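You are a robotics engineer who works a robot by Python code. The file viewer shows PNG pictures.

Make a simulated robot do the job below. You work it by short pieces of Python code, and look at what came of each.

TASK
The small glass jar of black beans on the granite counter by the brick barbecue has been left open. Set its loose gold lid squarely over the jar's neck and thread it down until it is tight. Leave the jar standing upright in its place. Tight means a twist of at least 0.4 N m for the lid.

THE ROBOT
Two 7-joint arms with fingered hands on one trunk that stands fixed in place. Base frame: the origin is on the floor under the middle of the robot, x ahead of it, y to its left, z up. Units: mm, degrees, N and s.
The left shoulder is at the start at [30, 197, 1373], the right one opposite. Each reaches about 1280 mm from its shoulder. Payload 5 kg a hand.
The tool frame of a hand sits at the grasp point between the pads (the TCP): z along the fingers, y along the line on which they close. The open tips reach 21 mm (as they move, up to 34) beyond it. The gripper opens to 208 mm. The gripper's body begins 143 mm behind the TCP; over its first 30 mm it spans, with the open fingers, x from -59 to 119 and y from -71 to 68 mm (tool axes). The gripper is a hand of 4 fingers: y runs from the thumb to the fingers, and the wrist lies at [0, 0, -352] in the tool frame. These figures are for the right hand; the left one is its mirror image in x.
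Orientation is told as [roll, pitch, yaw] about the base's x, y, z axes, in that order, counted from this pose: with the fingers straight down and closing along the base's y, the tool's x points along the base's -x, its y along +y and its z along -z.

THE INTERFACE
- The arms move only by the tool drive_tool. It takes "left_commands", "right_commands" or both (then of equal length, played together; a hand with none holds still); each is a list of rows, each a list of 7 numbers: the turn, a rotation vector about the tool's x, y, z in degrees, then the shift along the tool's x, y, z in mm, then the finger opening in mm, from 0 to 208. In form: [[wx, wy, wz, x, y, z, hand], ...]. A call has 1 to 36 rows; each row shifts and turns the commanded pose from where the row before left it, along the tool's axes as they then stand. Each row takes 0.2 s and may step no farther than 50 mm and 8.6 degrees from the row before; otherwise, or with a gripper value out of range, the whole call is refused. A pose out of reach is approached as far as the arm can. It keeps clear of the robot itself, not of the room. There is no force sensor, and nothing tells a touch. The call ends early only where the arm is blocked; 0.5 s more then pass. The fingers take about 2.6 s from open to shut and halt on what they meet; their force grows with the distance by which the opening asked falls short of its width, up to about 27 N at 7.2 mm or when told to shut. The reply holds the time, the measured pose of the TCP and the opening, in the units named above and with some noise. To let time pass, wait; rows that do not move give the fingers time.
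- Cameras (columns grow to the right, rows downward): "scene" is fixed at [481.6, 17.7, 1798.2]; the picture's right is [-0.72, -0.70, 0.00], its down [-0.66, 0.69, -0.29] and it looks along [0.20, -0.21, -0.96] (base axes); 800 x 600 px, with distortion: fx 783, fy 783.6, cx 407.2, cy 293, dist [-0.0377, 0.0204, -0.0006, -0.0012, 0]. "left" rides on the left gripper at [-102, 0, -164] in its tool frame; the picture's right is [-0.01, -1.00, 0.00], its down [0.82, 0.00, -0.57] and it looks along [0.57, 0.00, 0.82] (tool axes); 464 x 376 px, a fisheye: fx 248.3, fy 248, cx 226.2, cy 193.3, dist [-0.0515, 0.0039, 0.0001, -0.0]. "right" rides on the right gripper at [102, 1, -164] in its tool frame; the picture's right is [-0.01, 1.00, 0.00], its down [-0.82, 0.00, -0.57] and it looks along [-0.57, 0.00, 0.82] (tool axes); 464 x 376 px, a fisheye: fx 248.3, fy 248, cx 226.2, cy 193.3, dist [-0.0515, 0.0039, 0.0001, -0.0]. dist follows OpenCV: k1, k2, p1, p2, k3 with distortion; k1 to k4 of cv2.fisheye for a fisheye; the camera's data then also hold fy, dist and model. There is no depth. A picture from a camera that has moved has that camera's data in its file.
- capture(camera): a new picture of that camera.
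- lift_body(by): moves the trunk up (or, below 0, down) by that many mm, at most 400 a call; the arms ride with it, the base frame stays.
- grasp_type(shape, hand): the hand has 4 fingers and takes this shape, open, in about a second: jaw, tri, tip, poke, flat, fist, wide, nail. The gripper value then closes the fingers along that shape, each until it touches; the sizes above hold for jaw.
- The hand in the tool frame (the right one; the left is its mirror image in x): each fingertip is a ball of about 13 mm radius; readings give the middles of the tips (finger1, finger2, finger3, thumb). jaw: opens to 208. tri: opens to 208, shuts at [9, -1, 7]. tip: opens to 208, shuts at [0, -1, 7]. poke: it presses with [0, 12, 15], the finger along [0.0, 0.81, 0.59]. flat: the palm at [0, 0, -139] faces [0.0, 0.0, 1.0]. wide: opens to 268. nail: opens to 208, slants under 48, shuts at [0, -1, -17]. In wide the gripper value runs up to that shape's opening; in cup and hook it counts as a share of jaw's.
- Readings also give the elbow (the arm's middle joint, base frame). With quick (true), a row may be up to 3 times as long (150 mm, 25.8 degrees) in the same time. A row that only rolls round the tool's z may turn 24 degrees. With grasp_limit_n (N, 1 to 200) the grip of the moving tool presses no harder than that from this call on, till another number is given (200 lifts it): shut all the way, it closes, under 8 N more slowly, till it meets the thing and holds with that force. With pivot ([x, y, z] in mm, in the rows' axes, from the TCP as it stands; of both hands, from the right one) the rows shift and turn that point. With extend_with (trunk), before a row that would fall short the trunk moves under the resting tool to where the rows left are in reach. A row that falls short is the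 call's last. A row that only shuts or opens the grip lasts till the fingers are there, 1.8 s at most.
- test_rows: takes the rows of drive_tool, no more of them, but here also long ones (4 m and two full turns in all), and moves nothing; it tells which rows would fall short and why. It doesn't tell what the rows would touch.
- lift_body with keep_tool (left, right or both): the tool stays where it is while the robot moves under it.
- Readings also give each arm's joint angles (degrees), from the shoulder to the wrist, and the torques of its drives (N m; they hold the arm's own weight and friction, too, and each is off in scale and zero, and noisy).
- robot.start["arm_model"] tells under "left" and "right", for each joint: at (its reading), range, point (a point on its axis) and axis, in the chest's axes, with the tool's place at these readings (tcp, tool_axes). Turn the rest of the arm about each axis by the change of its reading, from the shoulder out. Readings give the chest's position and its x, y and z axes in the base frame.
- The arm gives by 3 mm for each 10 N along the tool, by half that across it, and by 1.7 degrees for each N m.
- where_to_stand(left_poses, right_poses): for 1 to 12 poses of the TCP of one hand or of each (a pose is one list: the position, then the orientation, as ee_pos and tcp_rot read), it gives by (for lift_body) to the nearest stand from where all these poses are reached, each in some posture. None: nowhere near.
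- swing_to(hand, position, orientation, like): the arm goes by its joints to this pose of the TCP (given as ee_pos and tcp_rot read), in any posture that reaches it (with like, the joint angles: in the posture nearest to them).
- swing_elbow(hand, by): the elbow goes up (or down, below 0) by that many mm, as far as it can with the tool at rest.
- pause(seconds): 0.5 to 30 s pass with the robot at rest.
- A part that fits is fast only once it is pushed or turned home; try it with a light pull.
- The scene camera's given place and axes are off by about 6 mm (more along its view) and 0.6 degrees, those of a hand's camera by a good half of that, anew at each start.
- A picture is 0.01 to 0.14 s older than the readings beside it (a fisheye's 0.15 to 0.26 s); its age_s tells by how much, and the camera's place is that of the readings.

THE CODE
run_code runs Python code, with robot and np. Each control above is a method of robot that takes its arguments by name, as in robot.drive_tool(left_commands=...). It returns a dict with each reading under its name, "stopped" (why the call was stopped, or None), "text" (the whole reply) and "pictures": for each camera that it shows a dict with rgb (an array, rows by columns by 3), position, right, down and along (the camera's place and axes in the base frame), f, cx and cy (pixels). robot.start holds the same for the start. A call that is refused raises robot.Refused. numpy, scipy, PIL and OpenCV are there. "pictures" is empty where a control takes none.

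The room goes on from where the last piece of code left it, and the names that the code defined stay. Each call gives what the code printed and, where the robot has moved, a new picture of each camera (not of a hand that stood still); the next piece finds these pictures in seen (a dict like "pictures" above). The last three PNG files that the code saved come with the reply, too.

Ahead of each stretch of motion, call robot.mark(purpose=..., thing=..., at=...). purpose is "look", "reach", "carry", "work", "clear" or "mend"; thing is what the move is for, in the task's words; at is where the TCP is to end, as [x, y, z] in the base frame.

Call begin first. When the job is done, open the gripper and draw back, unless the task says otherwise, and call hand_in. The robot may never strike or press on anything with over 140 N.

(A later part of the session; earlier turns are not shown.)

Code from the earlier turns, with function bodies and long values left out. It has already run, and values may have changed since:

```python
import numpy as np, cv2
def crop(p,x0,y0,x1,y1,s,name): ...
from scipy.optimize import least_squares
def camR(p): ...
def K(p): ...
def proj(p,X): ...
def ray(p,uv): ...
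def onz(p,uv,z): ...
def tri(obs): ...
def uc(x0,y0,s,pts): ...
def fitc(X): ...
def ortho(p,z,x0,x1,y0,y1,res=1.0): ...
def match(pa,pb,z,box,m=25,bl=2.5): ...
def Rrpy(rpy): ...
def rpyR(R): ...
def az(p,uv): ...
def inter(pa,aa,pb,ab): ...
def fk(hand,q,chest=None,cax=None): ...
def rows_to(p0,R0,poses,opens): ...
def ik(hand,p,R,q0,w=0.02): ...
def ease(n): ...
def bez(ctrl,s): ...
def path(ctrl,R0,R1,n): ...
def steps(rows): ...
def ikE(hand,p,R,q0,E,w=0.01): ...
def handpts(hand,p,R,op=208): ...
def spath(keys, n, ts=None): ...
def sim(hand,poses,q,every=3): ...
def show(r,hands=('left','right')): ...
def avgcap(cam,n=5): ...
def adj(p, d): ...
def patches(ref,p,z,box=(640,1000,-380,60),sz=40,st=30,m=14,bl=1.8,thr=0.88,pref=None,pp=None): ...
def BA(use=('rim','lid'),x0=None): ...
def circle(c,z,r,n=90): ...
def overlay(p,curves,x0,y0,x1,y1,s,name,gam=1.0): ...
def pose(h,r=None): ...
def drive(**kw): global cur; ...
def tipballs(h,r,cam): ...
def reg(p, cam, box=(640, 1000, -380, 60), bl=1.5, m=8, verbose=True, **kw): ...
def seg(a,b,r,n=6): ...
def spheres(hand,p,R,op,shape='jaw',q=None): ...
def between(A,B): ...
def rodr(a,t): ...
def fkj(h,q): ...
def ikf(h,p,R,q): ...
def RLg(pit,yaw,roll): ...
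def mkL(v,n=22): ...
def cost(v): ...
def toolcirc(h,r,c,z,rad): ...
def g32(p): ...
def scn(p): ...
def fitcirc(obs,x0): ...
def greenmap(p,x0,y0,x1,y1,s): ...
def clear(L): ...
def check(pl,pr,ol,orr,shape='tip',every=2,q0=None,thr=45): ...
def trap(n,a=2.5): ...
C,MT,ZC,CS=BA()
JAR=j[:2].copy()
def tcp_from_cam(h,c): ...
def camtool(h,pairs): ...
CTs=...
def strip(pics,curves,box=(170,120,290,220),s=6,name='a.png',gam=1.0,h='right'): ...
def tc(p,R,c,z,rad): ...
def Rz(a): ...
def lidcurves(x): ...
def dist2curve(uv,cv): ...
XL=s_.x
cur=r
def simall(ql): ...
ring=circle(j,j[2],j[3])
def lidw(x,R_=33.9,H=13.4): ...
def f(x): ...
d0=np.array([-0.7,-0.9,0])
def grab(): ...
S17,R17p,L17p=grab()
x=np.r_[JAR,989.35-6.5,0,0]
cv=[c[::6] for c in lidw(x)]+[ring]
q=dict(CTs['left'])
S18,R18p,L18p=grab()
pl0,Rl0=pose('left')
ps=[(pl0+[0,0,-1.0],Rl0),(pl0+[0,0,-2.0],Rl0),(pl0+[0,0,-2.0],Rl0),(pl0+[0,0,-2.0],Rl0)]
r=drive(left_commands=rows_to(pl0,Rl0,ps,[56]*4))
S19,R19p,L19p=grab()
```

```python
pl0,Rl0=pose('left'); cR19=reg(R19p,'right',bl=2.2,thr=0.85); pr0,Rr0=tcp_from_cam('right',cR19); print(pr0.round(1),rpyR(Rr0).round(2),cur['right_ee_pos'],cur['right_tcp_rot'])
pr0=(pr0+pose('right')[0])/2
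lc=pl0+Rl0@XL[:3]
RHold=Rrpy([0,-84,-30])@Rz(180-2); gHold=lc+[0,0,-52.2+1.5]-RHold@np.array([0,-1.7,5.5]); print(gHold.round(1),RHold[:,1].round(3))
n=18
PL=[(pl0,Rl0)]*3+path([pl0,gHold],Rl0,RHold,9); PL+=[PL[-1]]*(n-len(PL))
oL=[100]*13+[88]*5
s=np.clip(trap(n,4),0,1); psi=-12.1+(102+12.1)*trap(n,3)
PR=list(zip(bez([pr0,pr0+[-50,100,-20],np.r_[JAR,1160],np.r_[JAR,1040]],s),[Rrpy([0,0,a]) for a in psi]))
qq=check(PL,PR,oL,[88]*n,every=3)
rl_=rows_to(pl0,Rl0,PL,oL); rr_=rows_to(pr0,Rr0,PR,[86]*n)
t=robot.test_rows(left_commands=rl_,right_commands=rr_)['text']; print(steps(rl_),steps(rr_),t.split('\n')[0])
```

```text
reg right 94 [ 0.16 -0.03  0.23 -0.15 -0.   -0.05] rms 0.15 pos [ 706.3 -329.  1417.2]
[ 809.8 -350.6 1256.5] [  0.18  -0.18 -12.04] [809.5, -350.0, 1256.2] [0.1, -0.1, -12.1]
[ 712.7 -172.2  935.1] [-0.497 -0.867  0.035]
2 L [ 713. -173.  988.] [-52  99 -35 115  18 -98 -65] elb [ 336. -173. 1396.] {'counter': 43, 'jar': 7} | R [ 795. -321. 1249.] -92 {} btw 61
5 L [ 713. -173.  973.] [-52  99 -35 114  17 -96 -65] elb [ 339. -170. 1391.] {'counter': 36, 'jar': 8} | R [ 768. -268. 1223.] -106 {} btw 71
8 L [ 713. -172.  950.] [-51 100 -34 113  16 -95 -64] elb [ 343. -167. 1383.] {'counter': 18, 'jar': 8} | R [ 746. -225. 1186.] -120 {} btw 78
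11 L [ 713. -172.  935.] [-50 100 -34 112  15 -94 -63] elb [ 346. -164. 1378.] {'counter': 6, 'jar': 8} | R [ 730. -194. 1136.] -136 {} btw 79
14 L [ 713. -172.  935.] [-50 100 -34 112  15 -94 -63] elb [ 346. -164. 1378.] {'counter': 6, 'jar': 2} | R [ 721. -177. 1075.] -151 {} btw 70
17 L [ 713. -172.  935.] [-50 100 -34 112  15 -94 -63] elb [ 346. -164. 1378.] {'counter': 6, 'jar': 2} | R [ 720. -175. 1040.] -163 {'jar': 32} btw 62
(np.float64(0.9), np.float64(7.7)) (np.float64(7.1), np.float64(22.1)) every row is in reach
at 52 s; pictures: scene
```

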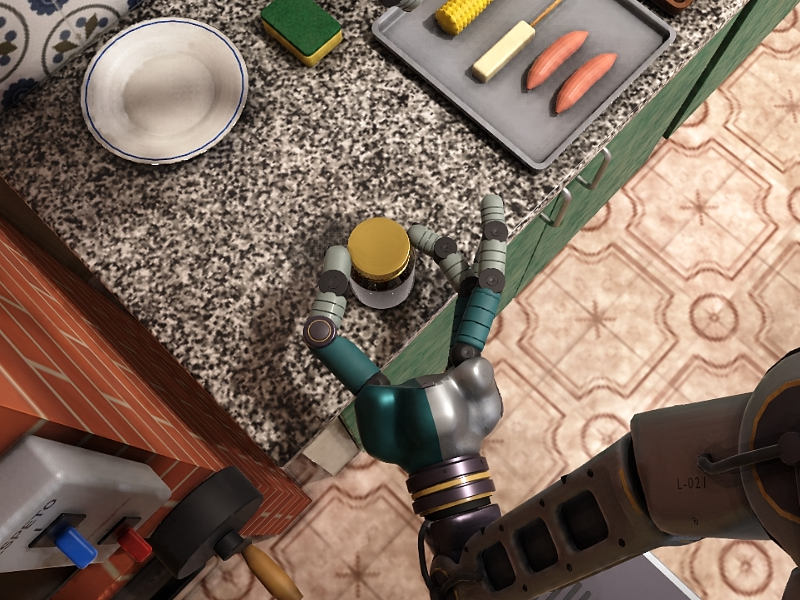

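```python
PL=[(pl0,Rl0)]*4+path([pl0,gHold],Rl0,RHold,10); PL+=[PL[-1]]*(n-len(PL))
rl_=rows_to(pl0,Rl0,PL,[102]*n)
robot.mark(purpose='reach',thing='jar of black beans (left hand, to hold it) and gold lid (right hand)',at=gHold.round(1).tolist())
r=drive(left_commands=rl_,right_commands=rr_); r20=r
S20,R20p,L20p=grab()
c20=reg(R20p,'right'); a,B=tcp_from_cam('right',c20); print(a.round(1),rpyR(B).round(2))
cv=[c[::6] for c in lidw(np.r_[JAR,980,0,0])]
overlay(c20,cv+[circle(JAR,ZC+4,38),tipballs('left',r,c20)],120,60,340,250,5,'a.png',0.8)
cl=adj(L20p,MT['left']); overlay(cl,cv+[ring,circle(JAR,934,38),tipballs('left',r,cl)],130,110,330,280,6,'b.png',0.8)
```

```text
t 55.7 stopped None
left [714.1, -171.3, 933.0] [18.9, 83.9, 169.0] open 100.1 tips [[-36.4, 159.4, -14.3], [-0.2, 63.0, 8.4], [36.7, 164.2, -19.5], [-0.4, -66.0, 5.9]]
   q [-50.1, 100.1, -34.1, 112.7, 15.1, -94.5, -63.1] tau [-12.68, -45.38, -11.48, -0.85, 1.93, -4.68, 0.49] elbow [348.4, -167.2, 1376.4]
right [720.1, -175.9, 1038.9] [0.0, 0.1, 102.1] open 84.8 tips [[36.5, 55.1, 7.7], [-0.2, 56.2, 8.7], [-36.8, 54.8, 7.8], [-0.7, -58.2, 5.7]]
   q [3.6, 43.9, 8.5, 95.1, -36.2, 48.2, -163.3] tau [-24.15, -35.01, 11.86, -9.73, 0.02, 0.65, -0.14] elbow [391.9, -319.8, 1662.3]
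reg right 75 [ 2.43  1.52 -1.42 -0.13 -0.57  0.64] rms 0.31 pos [ 740.4 -280.2 1202.5]
[ 720.1 -177.2 1041.3] [-6.0000e-02  6.0000e-02  1.0125e+02]
at 56 s; pictures: scene, right, left, a.png, b.png
```

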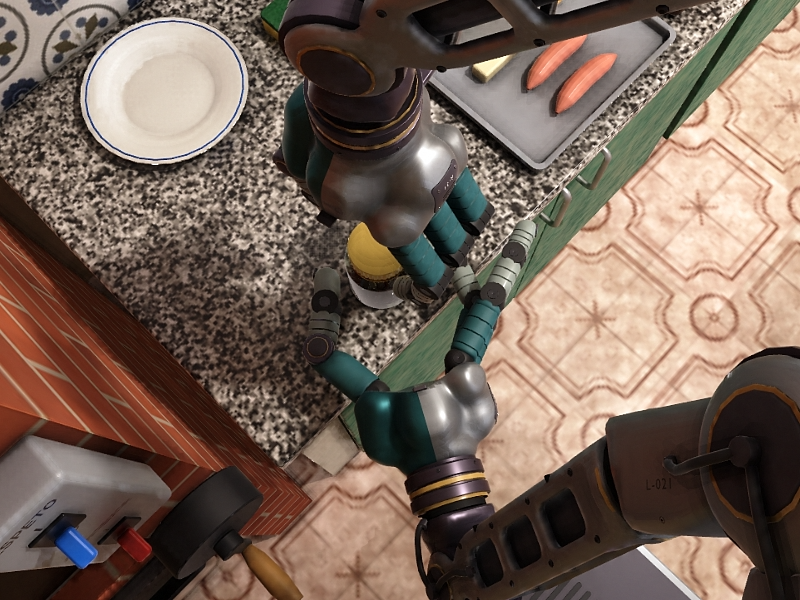

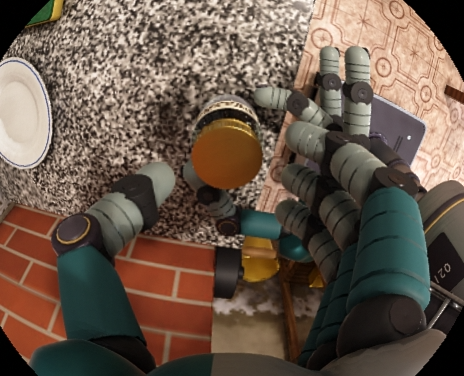

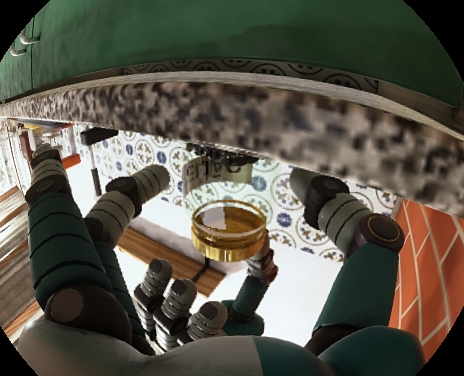

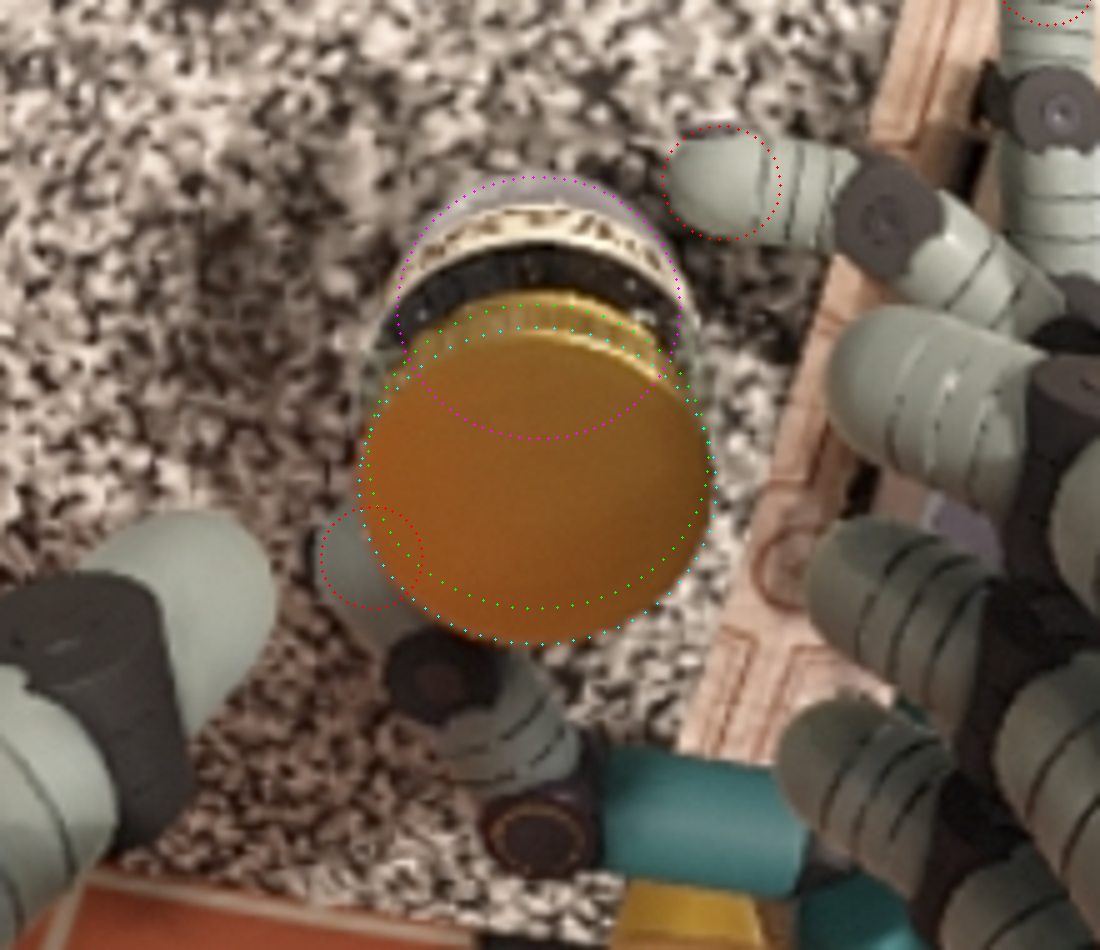

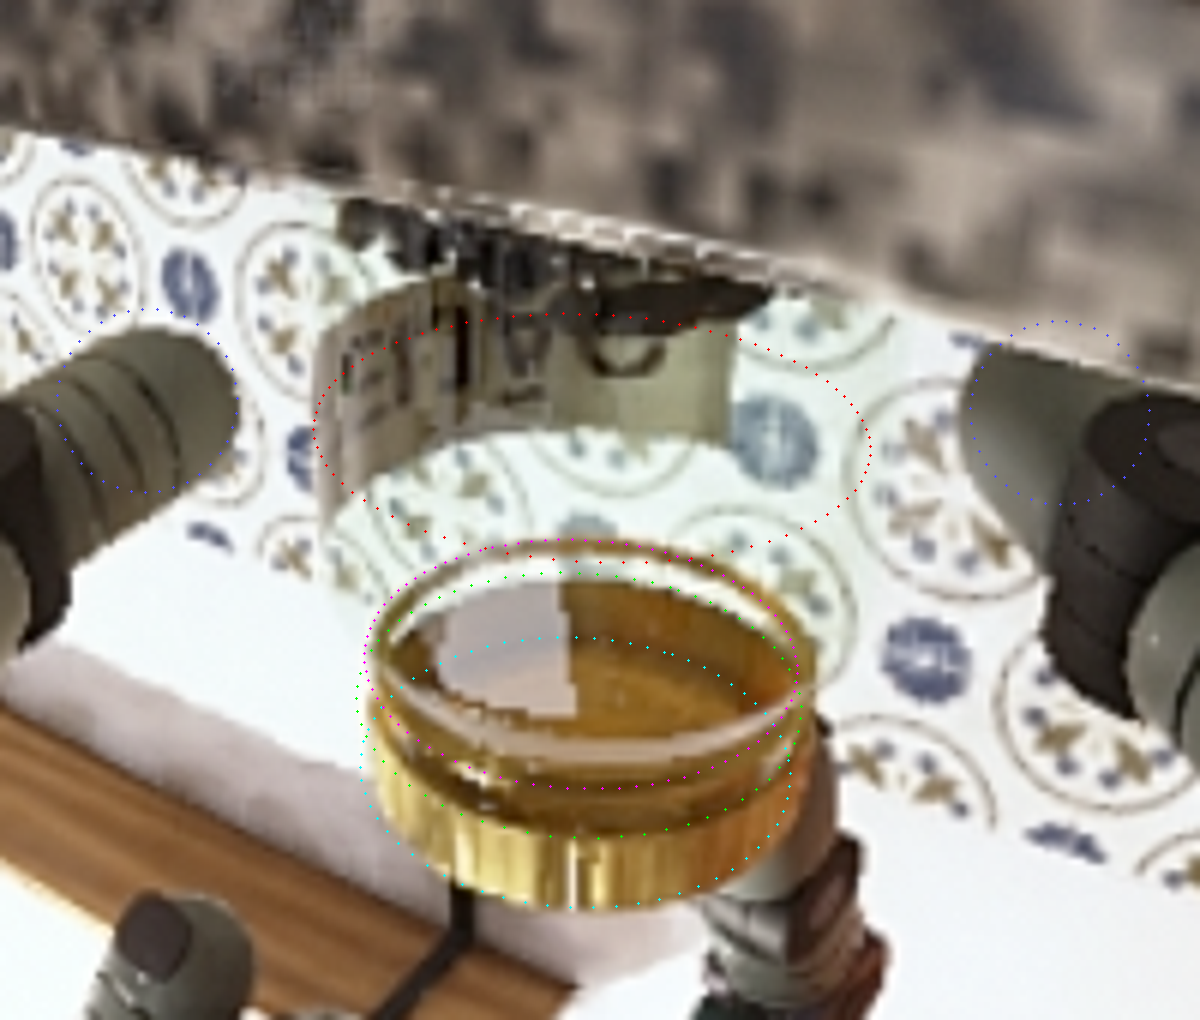

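```python
robot.mark(purpose='reach',thing='jar of black beans (hold it)',at=gHold.round(1).tolist())
r=drive(left_commands=[[0,0,0,0,0,0,o] for o in (92,85,79,74,68,62,62,62)],grasp_limit_n=22); r21=r; show(r,['right'])
S21,R21p,L21p=grab()
c21=reg(R21p,'right'); a,B=tcp_from_cam('right',c21); print(a.round(1),rpyR(B).round(2))
overlay(c21,cv+[circle(JAR,ZC+4,38)],175,80,280,200,9,'a.png',0.8)
cl=adj(L21p,MT['left']); overlay(cl,cv+[ring,circle(JAR,934,38),tipballs('left',r,cl)],130,110,330,280,6,'b.png',0.8)
```

```text
t 58.8 stopped None
left [714.4, -171.7, 933.1] [18.6, 83.9, 168.7] open 71.7 tips [[-36.8, 127.1, 5.1], [0.4, 46.0, 7.1], [37.6, 125.2, 5.4], [-0.1, -51.9, 5.1]]
   q [-50.1, 100.1, -34.1, 112.7, 15.1, -94.5, -63.1] tau [-14.02, -44.31, -11.21, -0.79, 1.93, -4.69, 0.46] elbow [347.2, -160.9, 1378.9]
t 58.8 stopped None
right [720.0, -176.3, 1039.0] [-0.1, 0.1, 102.0] open 84.8 tips [[36.5, 55.1, 7.7], [-0.2, 56.2, 8.7], [-36.8, 54.8, 7.8], [-0.7, -58.2, 5.7]]
   q [3.6, 43.9, 8.5, 95.1, -36.2, 48.1, -163.1] tau [-23.75, -35.19, 12.59, -8.51, -0.01, 0.39, -0.29] elbow [391.9, -319.8, 1662.3]
reg right 74 [ 0.58 -0.04  0.45  0.05  0.02 -0.  ] rms 0.12 pos [ 741.3 -279.4 1200.6]
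[ 719.5 -176.7 1039.4] [7.0000e-02 1.1000e-01 1.0193e+02]
at 59 s; pictures: scene, left, a.png, b.png
```

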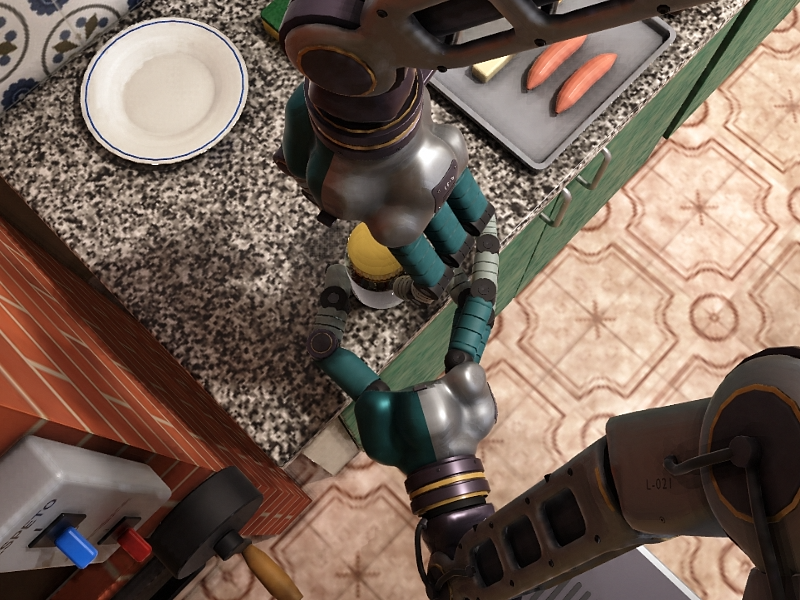

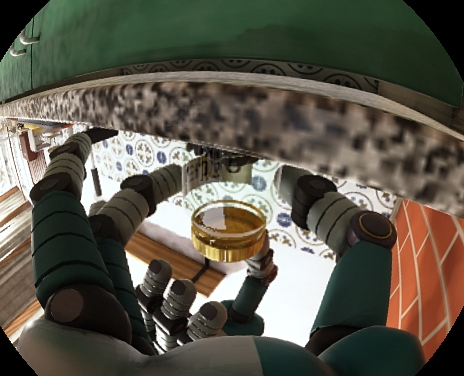

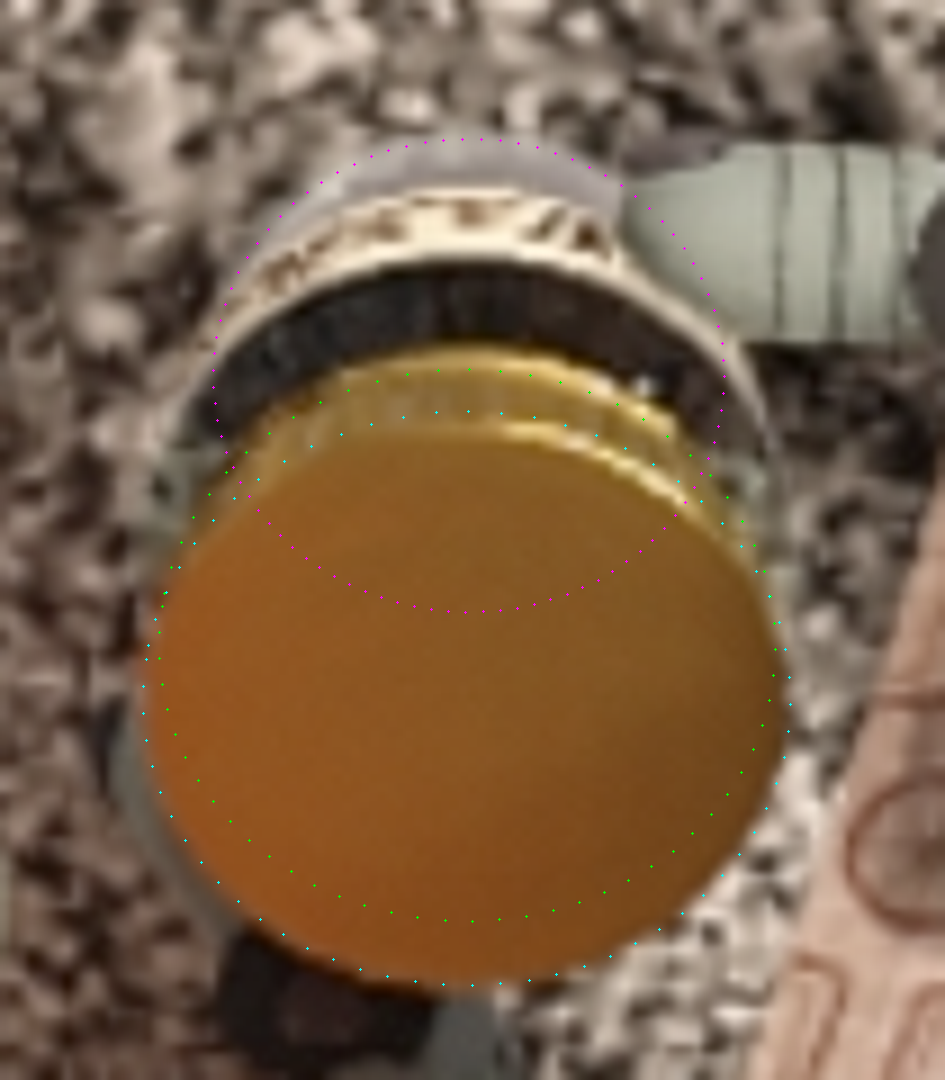

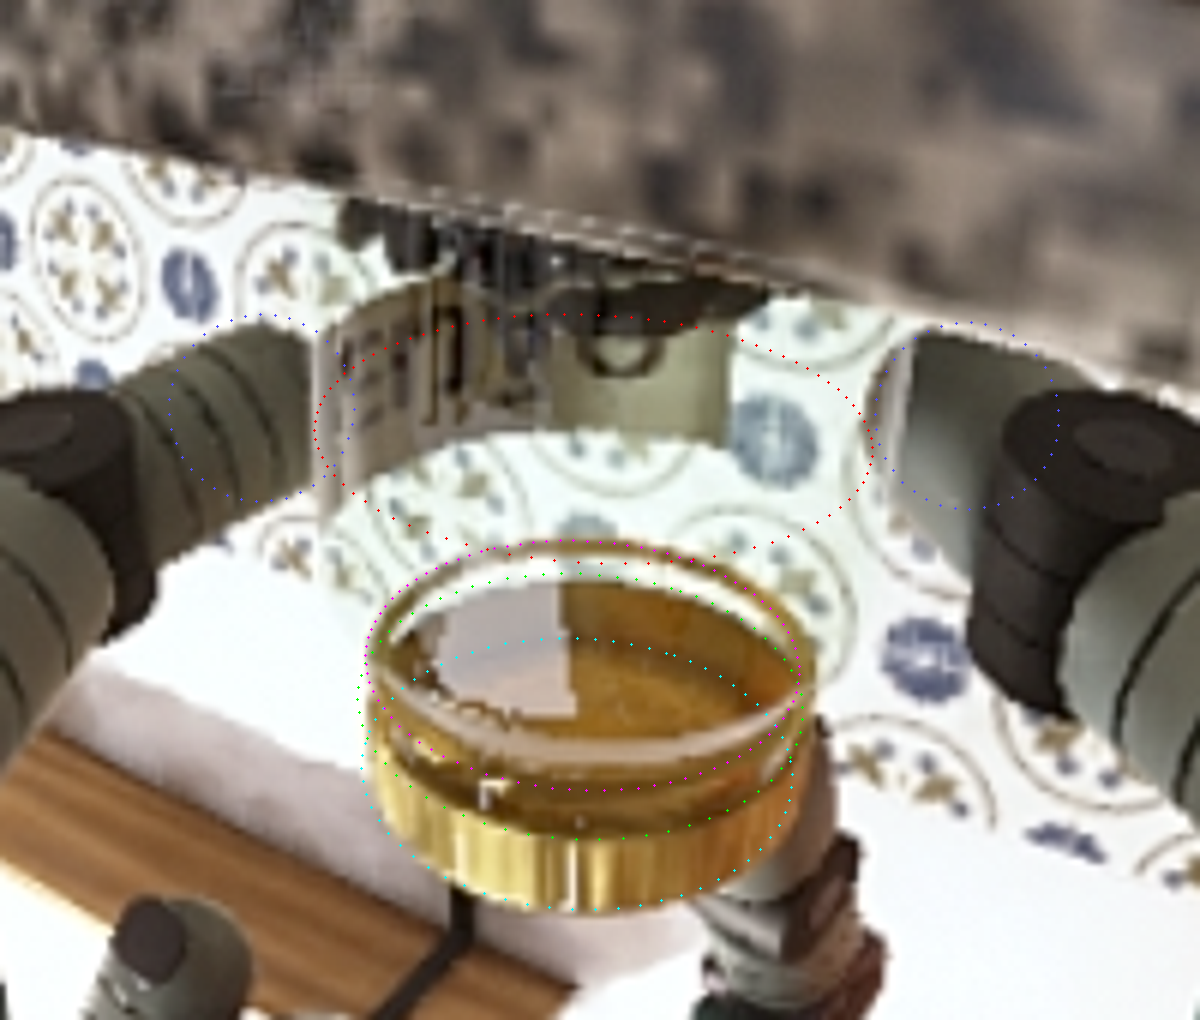

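```python
pr0,Rr0=tcp_from_cam('right',c21); tgt=np.r_[JAR,994.0]; R1=Rrpy([0,0,101.9])
ps=path([pr0,np.r_[JAR,1015],tgt],Rr0,R1,6)
robot.mark(purpose='reach',thing='gold lid',at=tgt.round(1).tolist())
r=drive(right_commands=rows_to(pr0,Rr0,ps,[86]*6)+[[0,0,0,0,0,0,86]]); r22=r
S22,R22p,L22p=grab()
c22=reg(R22p,'right'); a,B=tcp_from_cam('right',c22); print(a.round(1),rpyR(B).round(2))
overlay(c22,cv+[tipballs('right',r,c22)],140,100,330,240,6,'a.png',0.8)
cl=adj(L22p,MT['left']); overlay(cl,cv+[ring,tipballs('right',r,cl)],130,170,330,320,6,'b.png',0.8)
```

```text
t 60.4 stopped None
right [720.2, -173.5, 993.6] [-0.1, 0.1, 102.0] open 84.8 tips [[36.5, 55.1, 7.7], [-0.2, 56.2, 8.7], [-36.8, 54.8, 7.8], [-0.7, -58.2, 5.7]]
   q [3.8, 47.6, 7.4, 94.9, -38.0, 44.7, -161.6] tau [-24.32, -36.6, 11.85, -9.54, -0.28, 0.24, -0.09] elbow [409.9, -315.9, 1637.3]
reg right 67 [-0.32  1.08 -1.4   0.06  0.06 -0.04] rms 0.16 pos [ 742.8 -277.  1157.2]
[ 720.9 -174.4  996. ] [1.0000e-01 1.0000e-01 1.0192e+02]
at 60 s; pictures: scene, right, a.png, b.png
```

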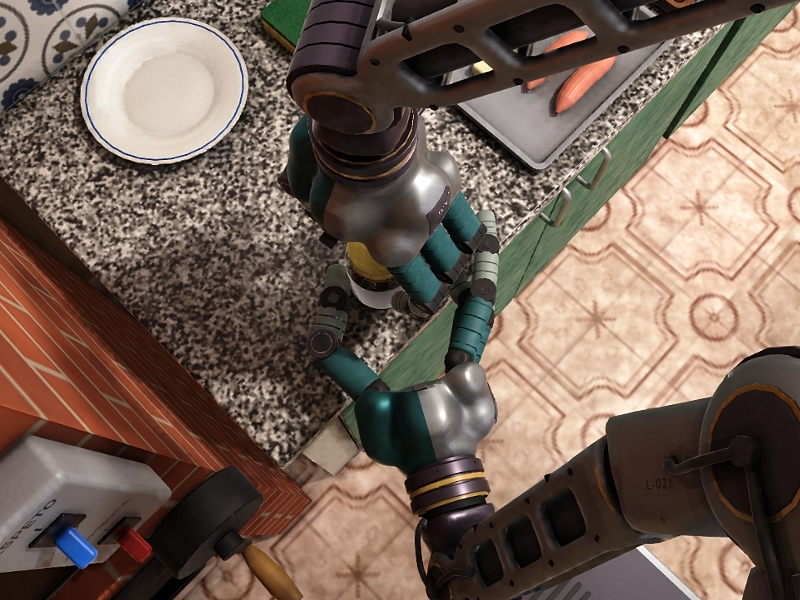

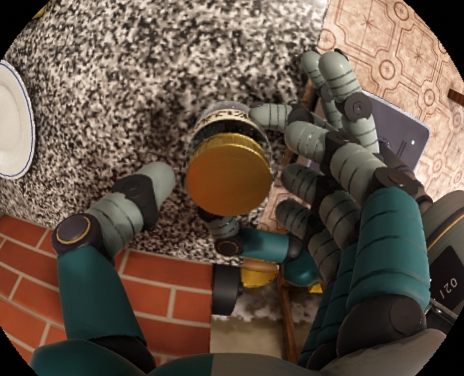

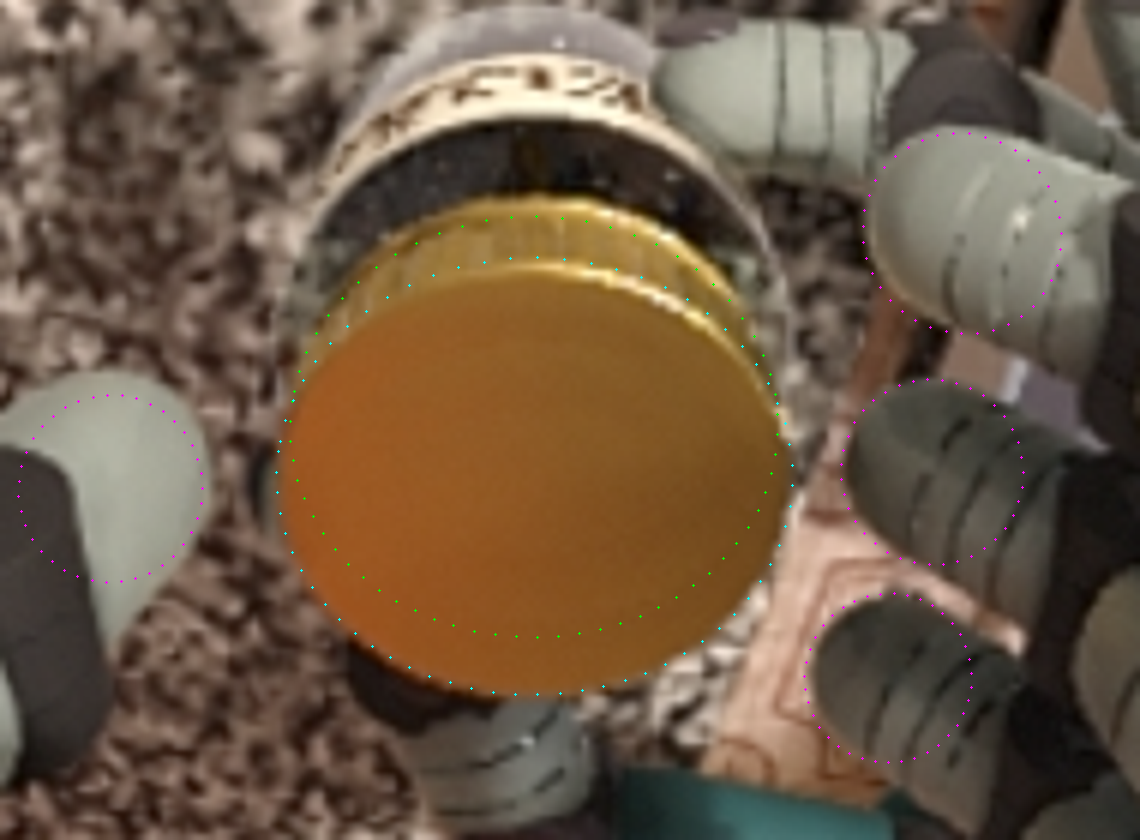

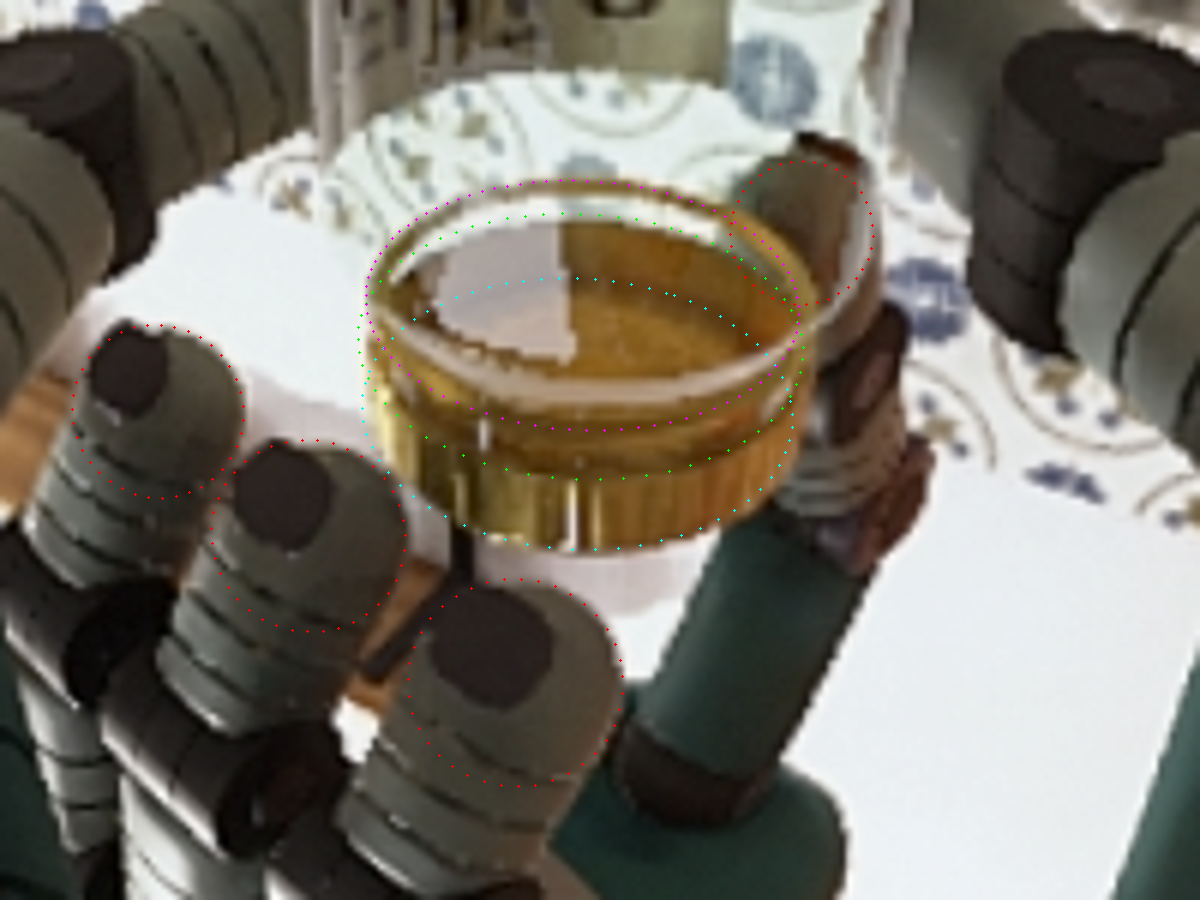

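```python
r=drive(right_commands=[[0,0,0,0,0.8,0,78],[0,0,0,0,0,0,70]]+[[0,0,0,0,0,0,0]]*10,grasp_limit_n=200); r23=r; show(r,['left'])
S23,R23p,L23p=grab()
c23=reg(R23p,'right'); a,B=tcp_from_cam('right',c23); print(a.round(1),rpyR(B).round(2))
overlay(c23,cv+[tipballs('right',r,c23)],140,100,330,240,6,'a.png',0.8)
CLh=adj(L23p,MT['left'])
def lft(p):
    q=dict(CLh); q['rgb']=p['rgb']; return q
overlay(lft(L23p),cv+[ring],160,140,300,290,7,'b.png',0.8)
```

```text
t 63.8 stopped None
right [722.4, -173.0, 994.0] [0.0, 0.1, 101.8] open 54.9 tips [[37.6, 32.3, 5.9], [0.0, 49.6, 8.8], [-36.7, 32.1, 5.9], [-0.2, -40.0, 5.1]]
   q [3.8, 47.7, 7.4, 94.7, -38.0, 44.8, -161.6] tau [-22.73, -34.77, 10.67, -7.15, 0.06, 2.38, -0.13] elbow [409.9, -315.9, 1637.3]
t 63.8 stopped None
left [712.5, -171.8, 934.1] [14.6, 84.2, 164.7] open 71.7 tips [[-36.3, 125.1, 5.8], [0.4, 46.0, 7.1], [37.6, 125.2, 5.4], [-0.1, -51.9, 5.1]]
   q [-50.3, 100.2, -34.0, 112.8, 15.4, -94.7, -63.5] tau [-12.5, -44.26, -12.32, -1.53, 2.7, -3.58, 0.72] elbow [346.5, -166.6, 1379.8]
reg right 70 [ 0.48 -0.99  0.17  0.02  0.   -0.03] rms 0.14 pos [ 743.4 -275.7 1155.6]
[ 721.8 -173.   994.4] [5.0000e-02 9.0000e-02 1.0181e+02]
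at 64 s; pictures: scene, right, left, a.png, b.png
```

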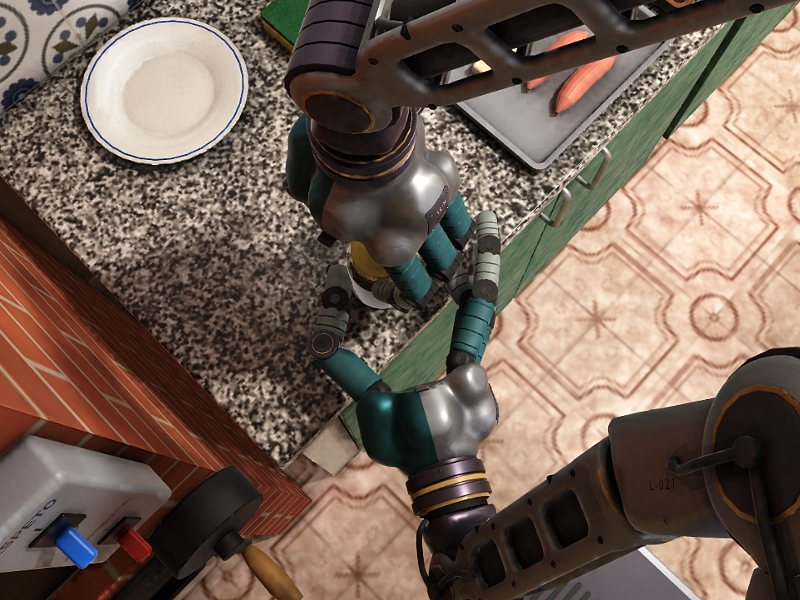

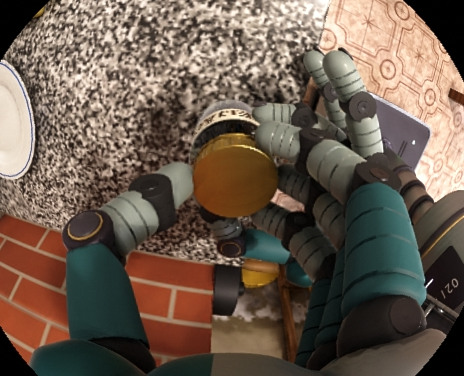

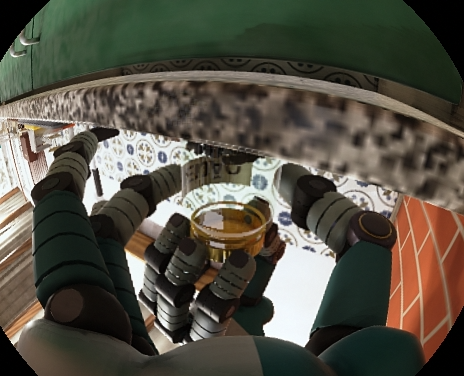

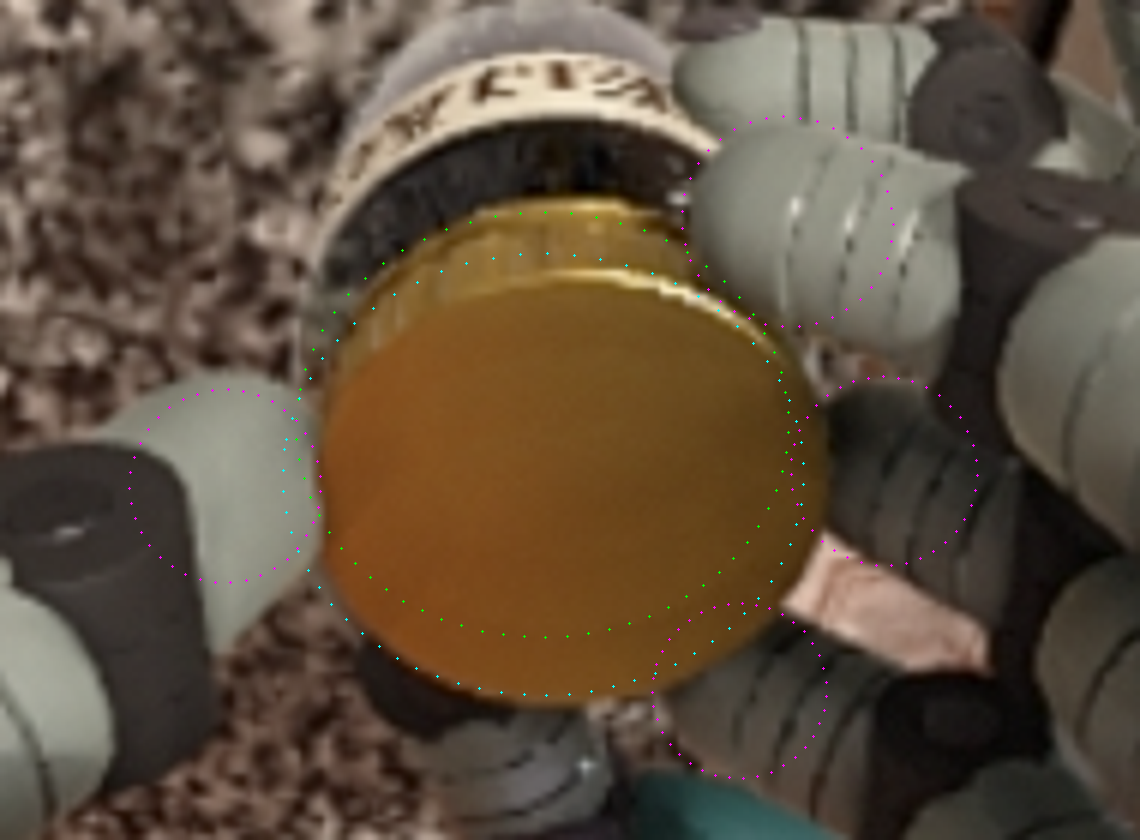

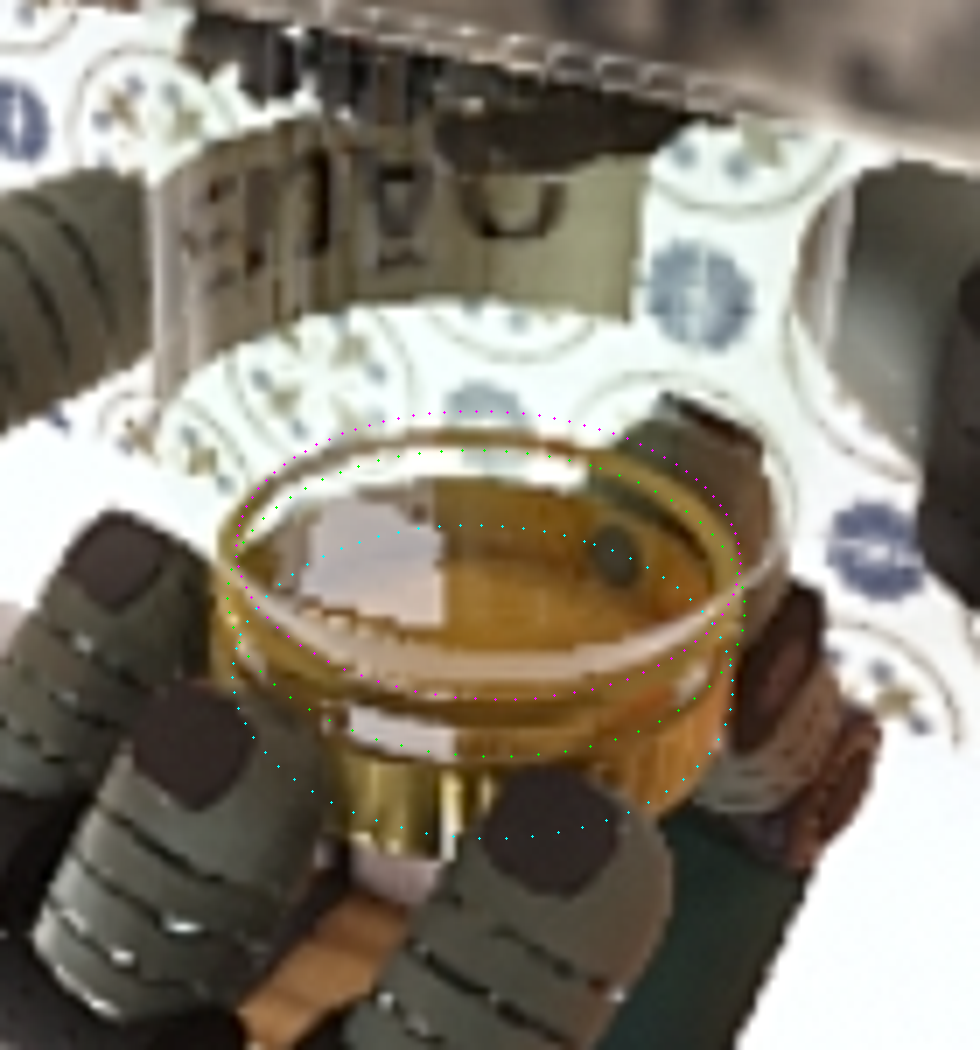

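```python
t23=uc(140,100,6,[(320,480),(345,390),(420,315),(500,280),(580,268),(680,285),(775,350),(820,420),(830,490),(805,570),(740,645),(650,695),(560,706),(470,690),(380,635),(335,560)])
ct=CTs['right']
def lid_in_tool(uv):
    f=lambda c: dist2curve(uv,proj(ct,circle(c,c[2],33.6,300)))
    s=least_squares(f,[0,5,1]); print('lid top in tool',s.x.round(2),np.sqrt(np.mean(s.fun**2)).round(2)); return s.x
lt=lid_in_tool(t23); print('world',(a+B@lt).round(1))
r=drive(right_commands=[[0,0,0,0,-2.0,0,0],[0,0,0,0,-2.2,0,0],[0,0,0,0,-2.0,0,0],[0,0,0,0,0,0,0],[0,0,0,0,0,0,0]]); r24=r; show(r,['left'])
S24,R24p,L24p=grab()
c24=reg(R24p,'right'); a,B=tcp_from_cam('right',c24); print(a.round(1),rpyR(B).round(2))
overlay(c24,cv+[circle(JAR,ZC+4,38)],160,90,310,230,7,'a.png',0.8)
overlay(lft(L24p),cv+[ring],160,140,300,290,7,'b.png',0.8)
```

```text
lid top in tool [-0.4   6.25  0.75] 0.42
world [ 715.6 -173.8  993.7]
t 65.0 stopped None
right [725.7, -174.4, 993.6] [0.6, 0.1, 101.8] open 52.3 tips [[37.4, 32.5, 5.9], [0.0, 49.6, 8.8], [-36.7, 32.1, 5.9], [0.1, -38.8, 5.0]]
   q [3.8, 48.3, 7.6, 93.4, -37.7, 45.9, -162.0] tau [-24.12, -34.89, 11.86, -9.11, -0.13, -0.01, -0.14] elbow [415.6, -312.9, 1637.8]
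t 65.0 stopped None
left [714.5, -172.1, 934.0] [18.2, 83.9, 168.4] open 71.7 tips [[-36.3, 125.1, 5.8], [0.4, 46.0, 7.1], [37.6, 125.2, 5.4], [-0.1, -51.9, 5.1]]
   q [-50.1, 100.1, -34.0, 112.7, 15.3, -94.5, -63.2] tau [-13.49, -45.4, -10.81, 0.33, 2.09, -4.31, 0.45] elbow [345.0, -164.8, 1377.3]
reg right 70 [-0.39  0.32 -0.    0.03  0.1  -0.08] rms 0.13 pos [ 748.3 -274.9 1155. ]
[ 725.1 -172.5  993.8] [  0.65   0.11 101.84]
at 65 s; pictures: scene, right, left, a.png, b.png
```

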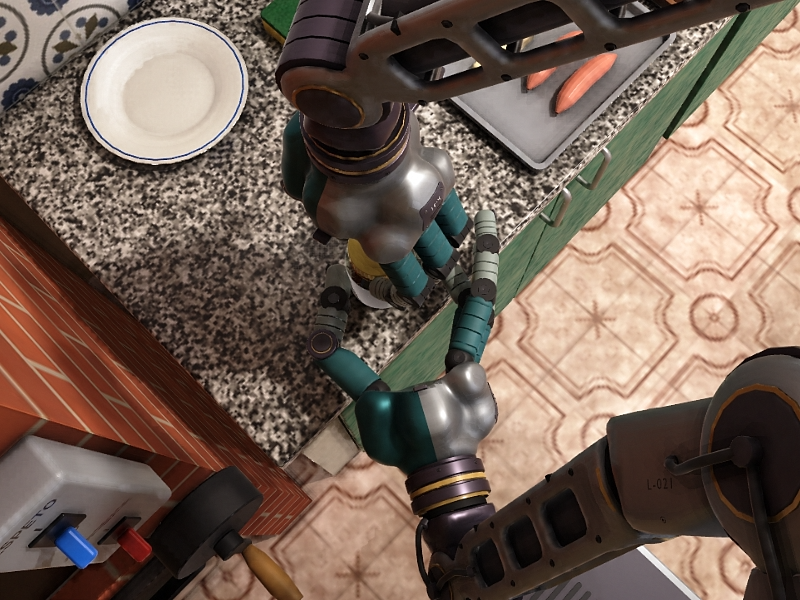

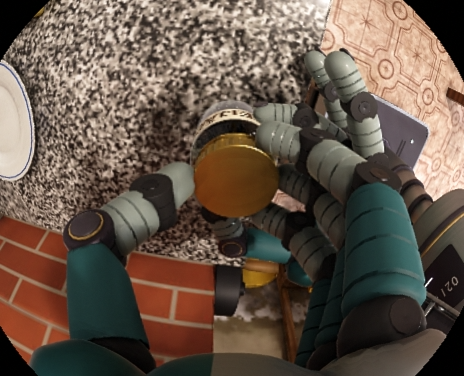

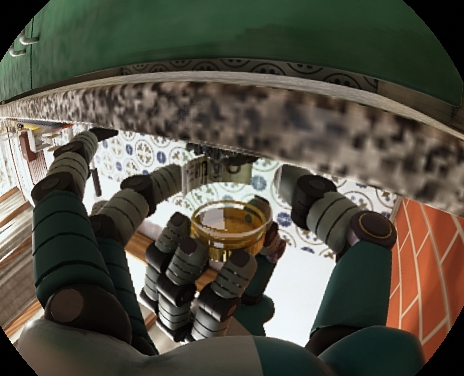

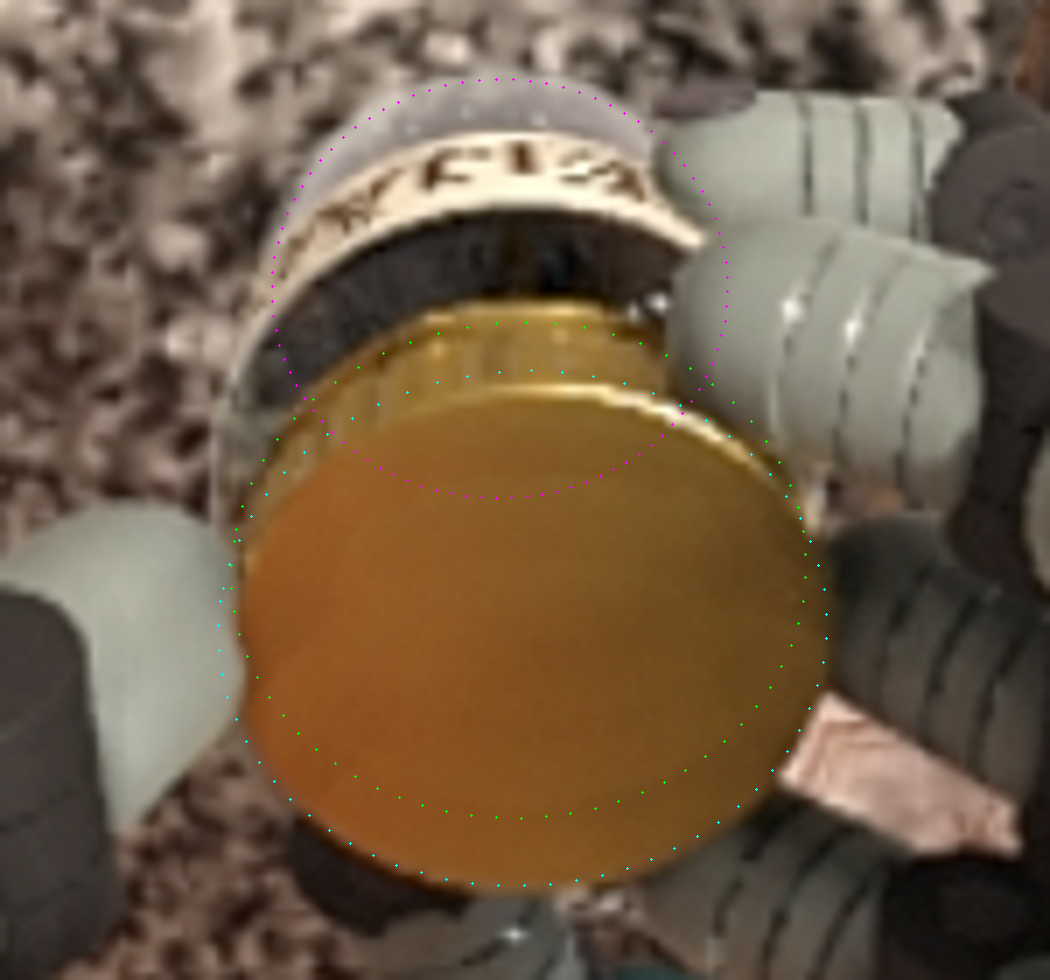

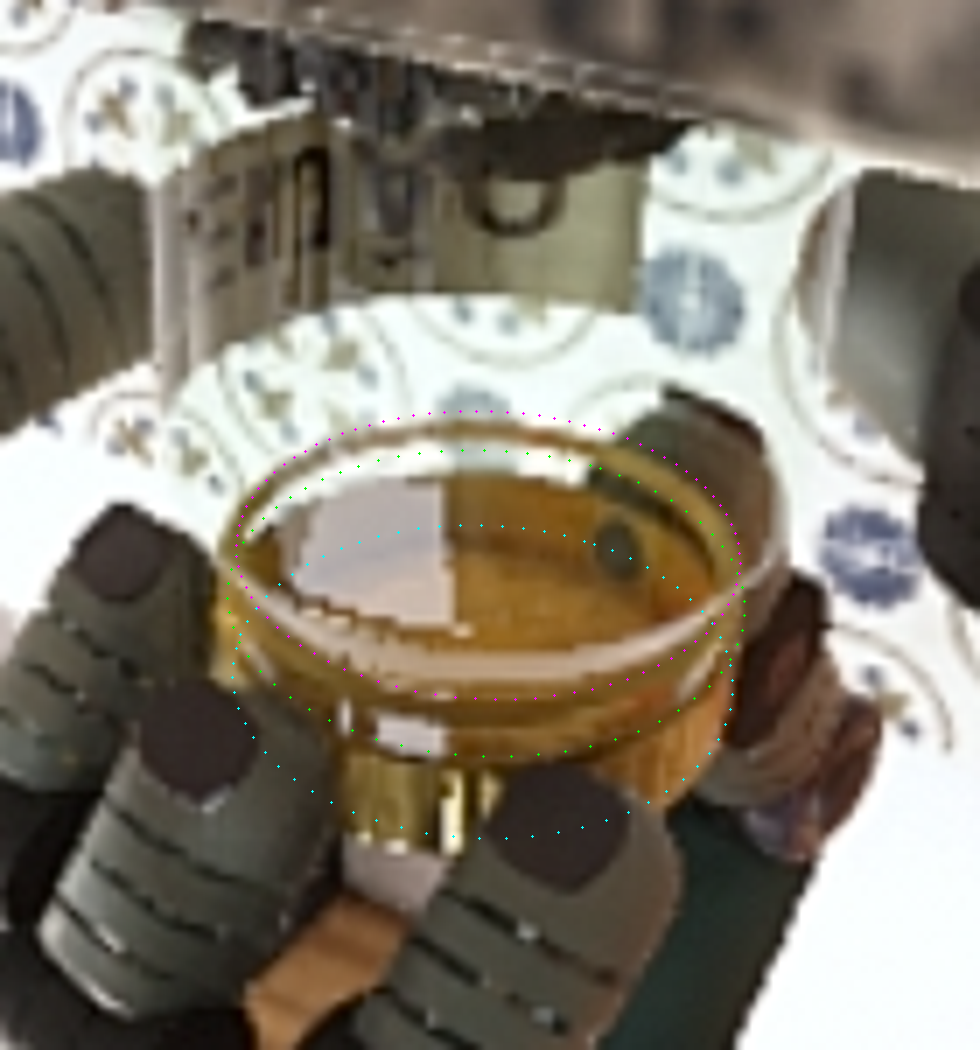

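```python
crop(L24p,180,190,285,275,11,'a.png'); crop(L22p,180,190,285,275,11,'b.png')
t24=uc(160,90,7,[(245,590),(300,490),(390,425),(480,392),(560,382),(670,405),(770,470),(818,550),(830,630),(812,720),(765,790),(690,850),(600,885),(500,892),(400,868),(310,815),(255,730)])
lt=lid_in_tool(t24); print('world',(a+B@lt).round(1))
```

```text
lid top in tool [-0.56  6.92  0.96] 0.53
world [ 718.2 -173.4  992.9]
at 65 s; pictures: a.png, b.png
```

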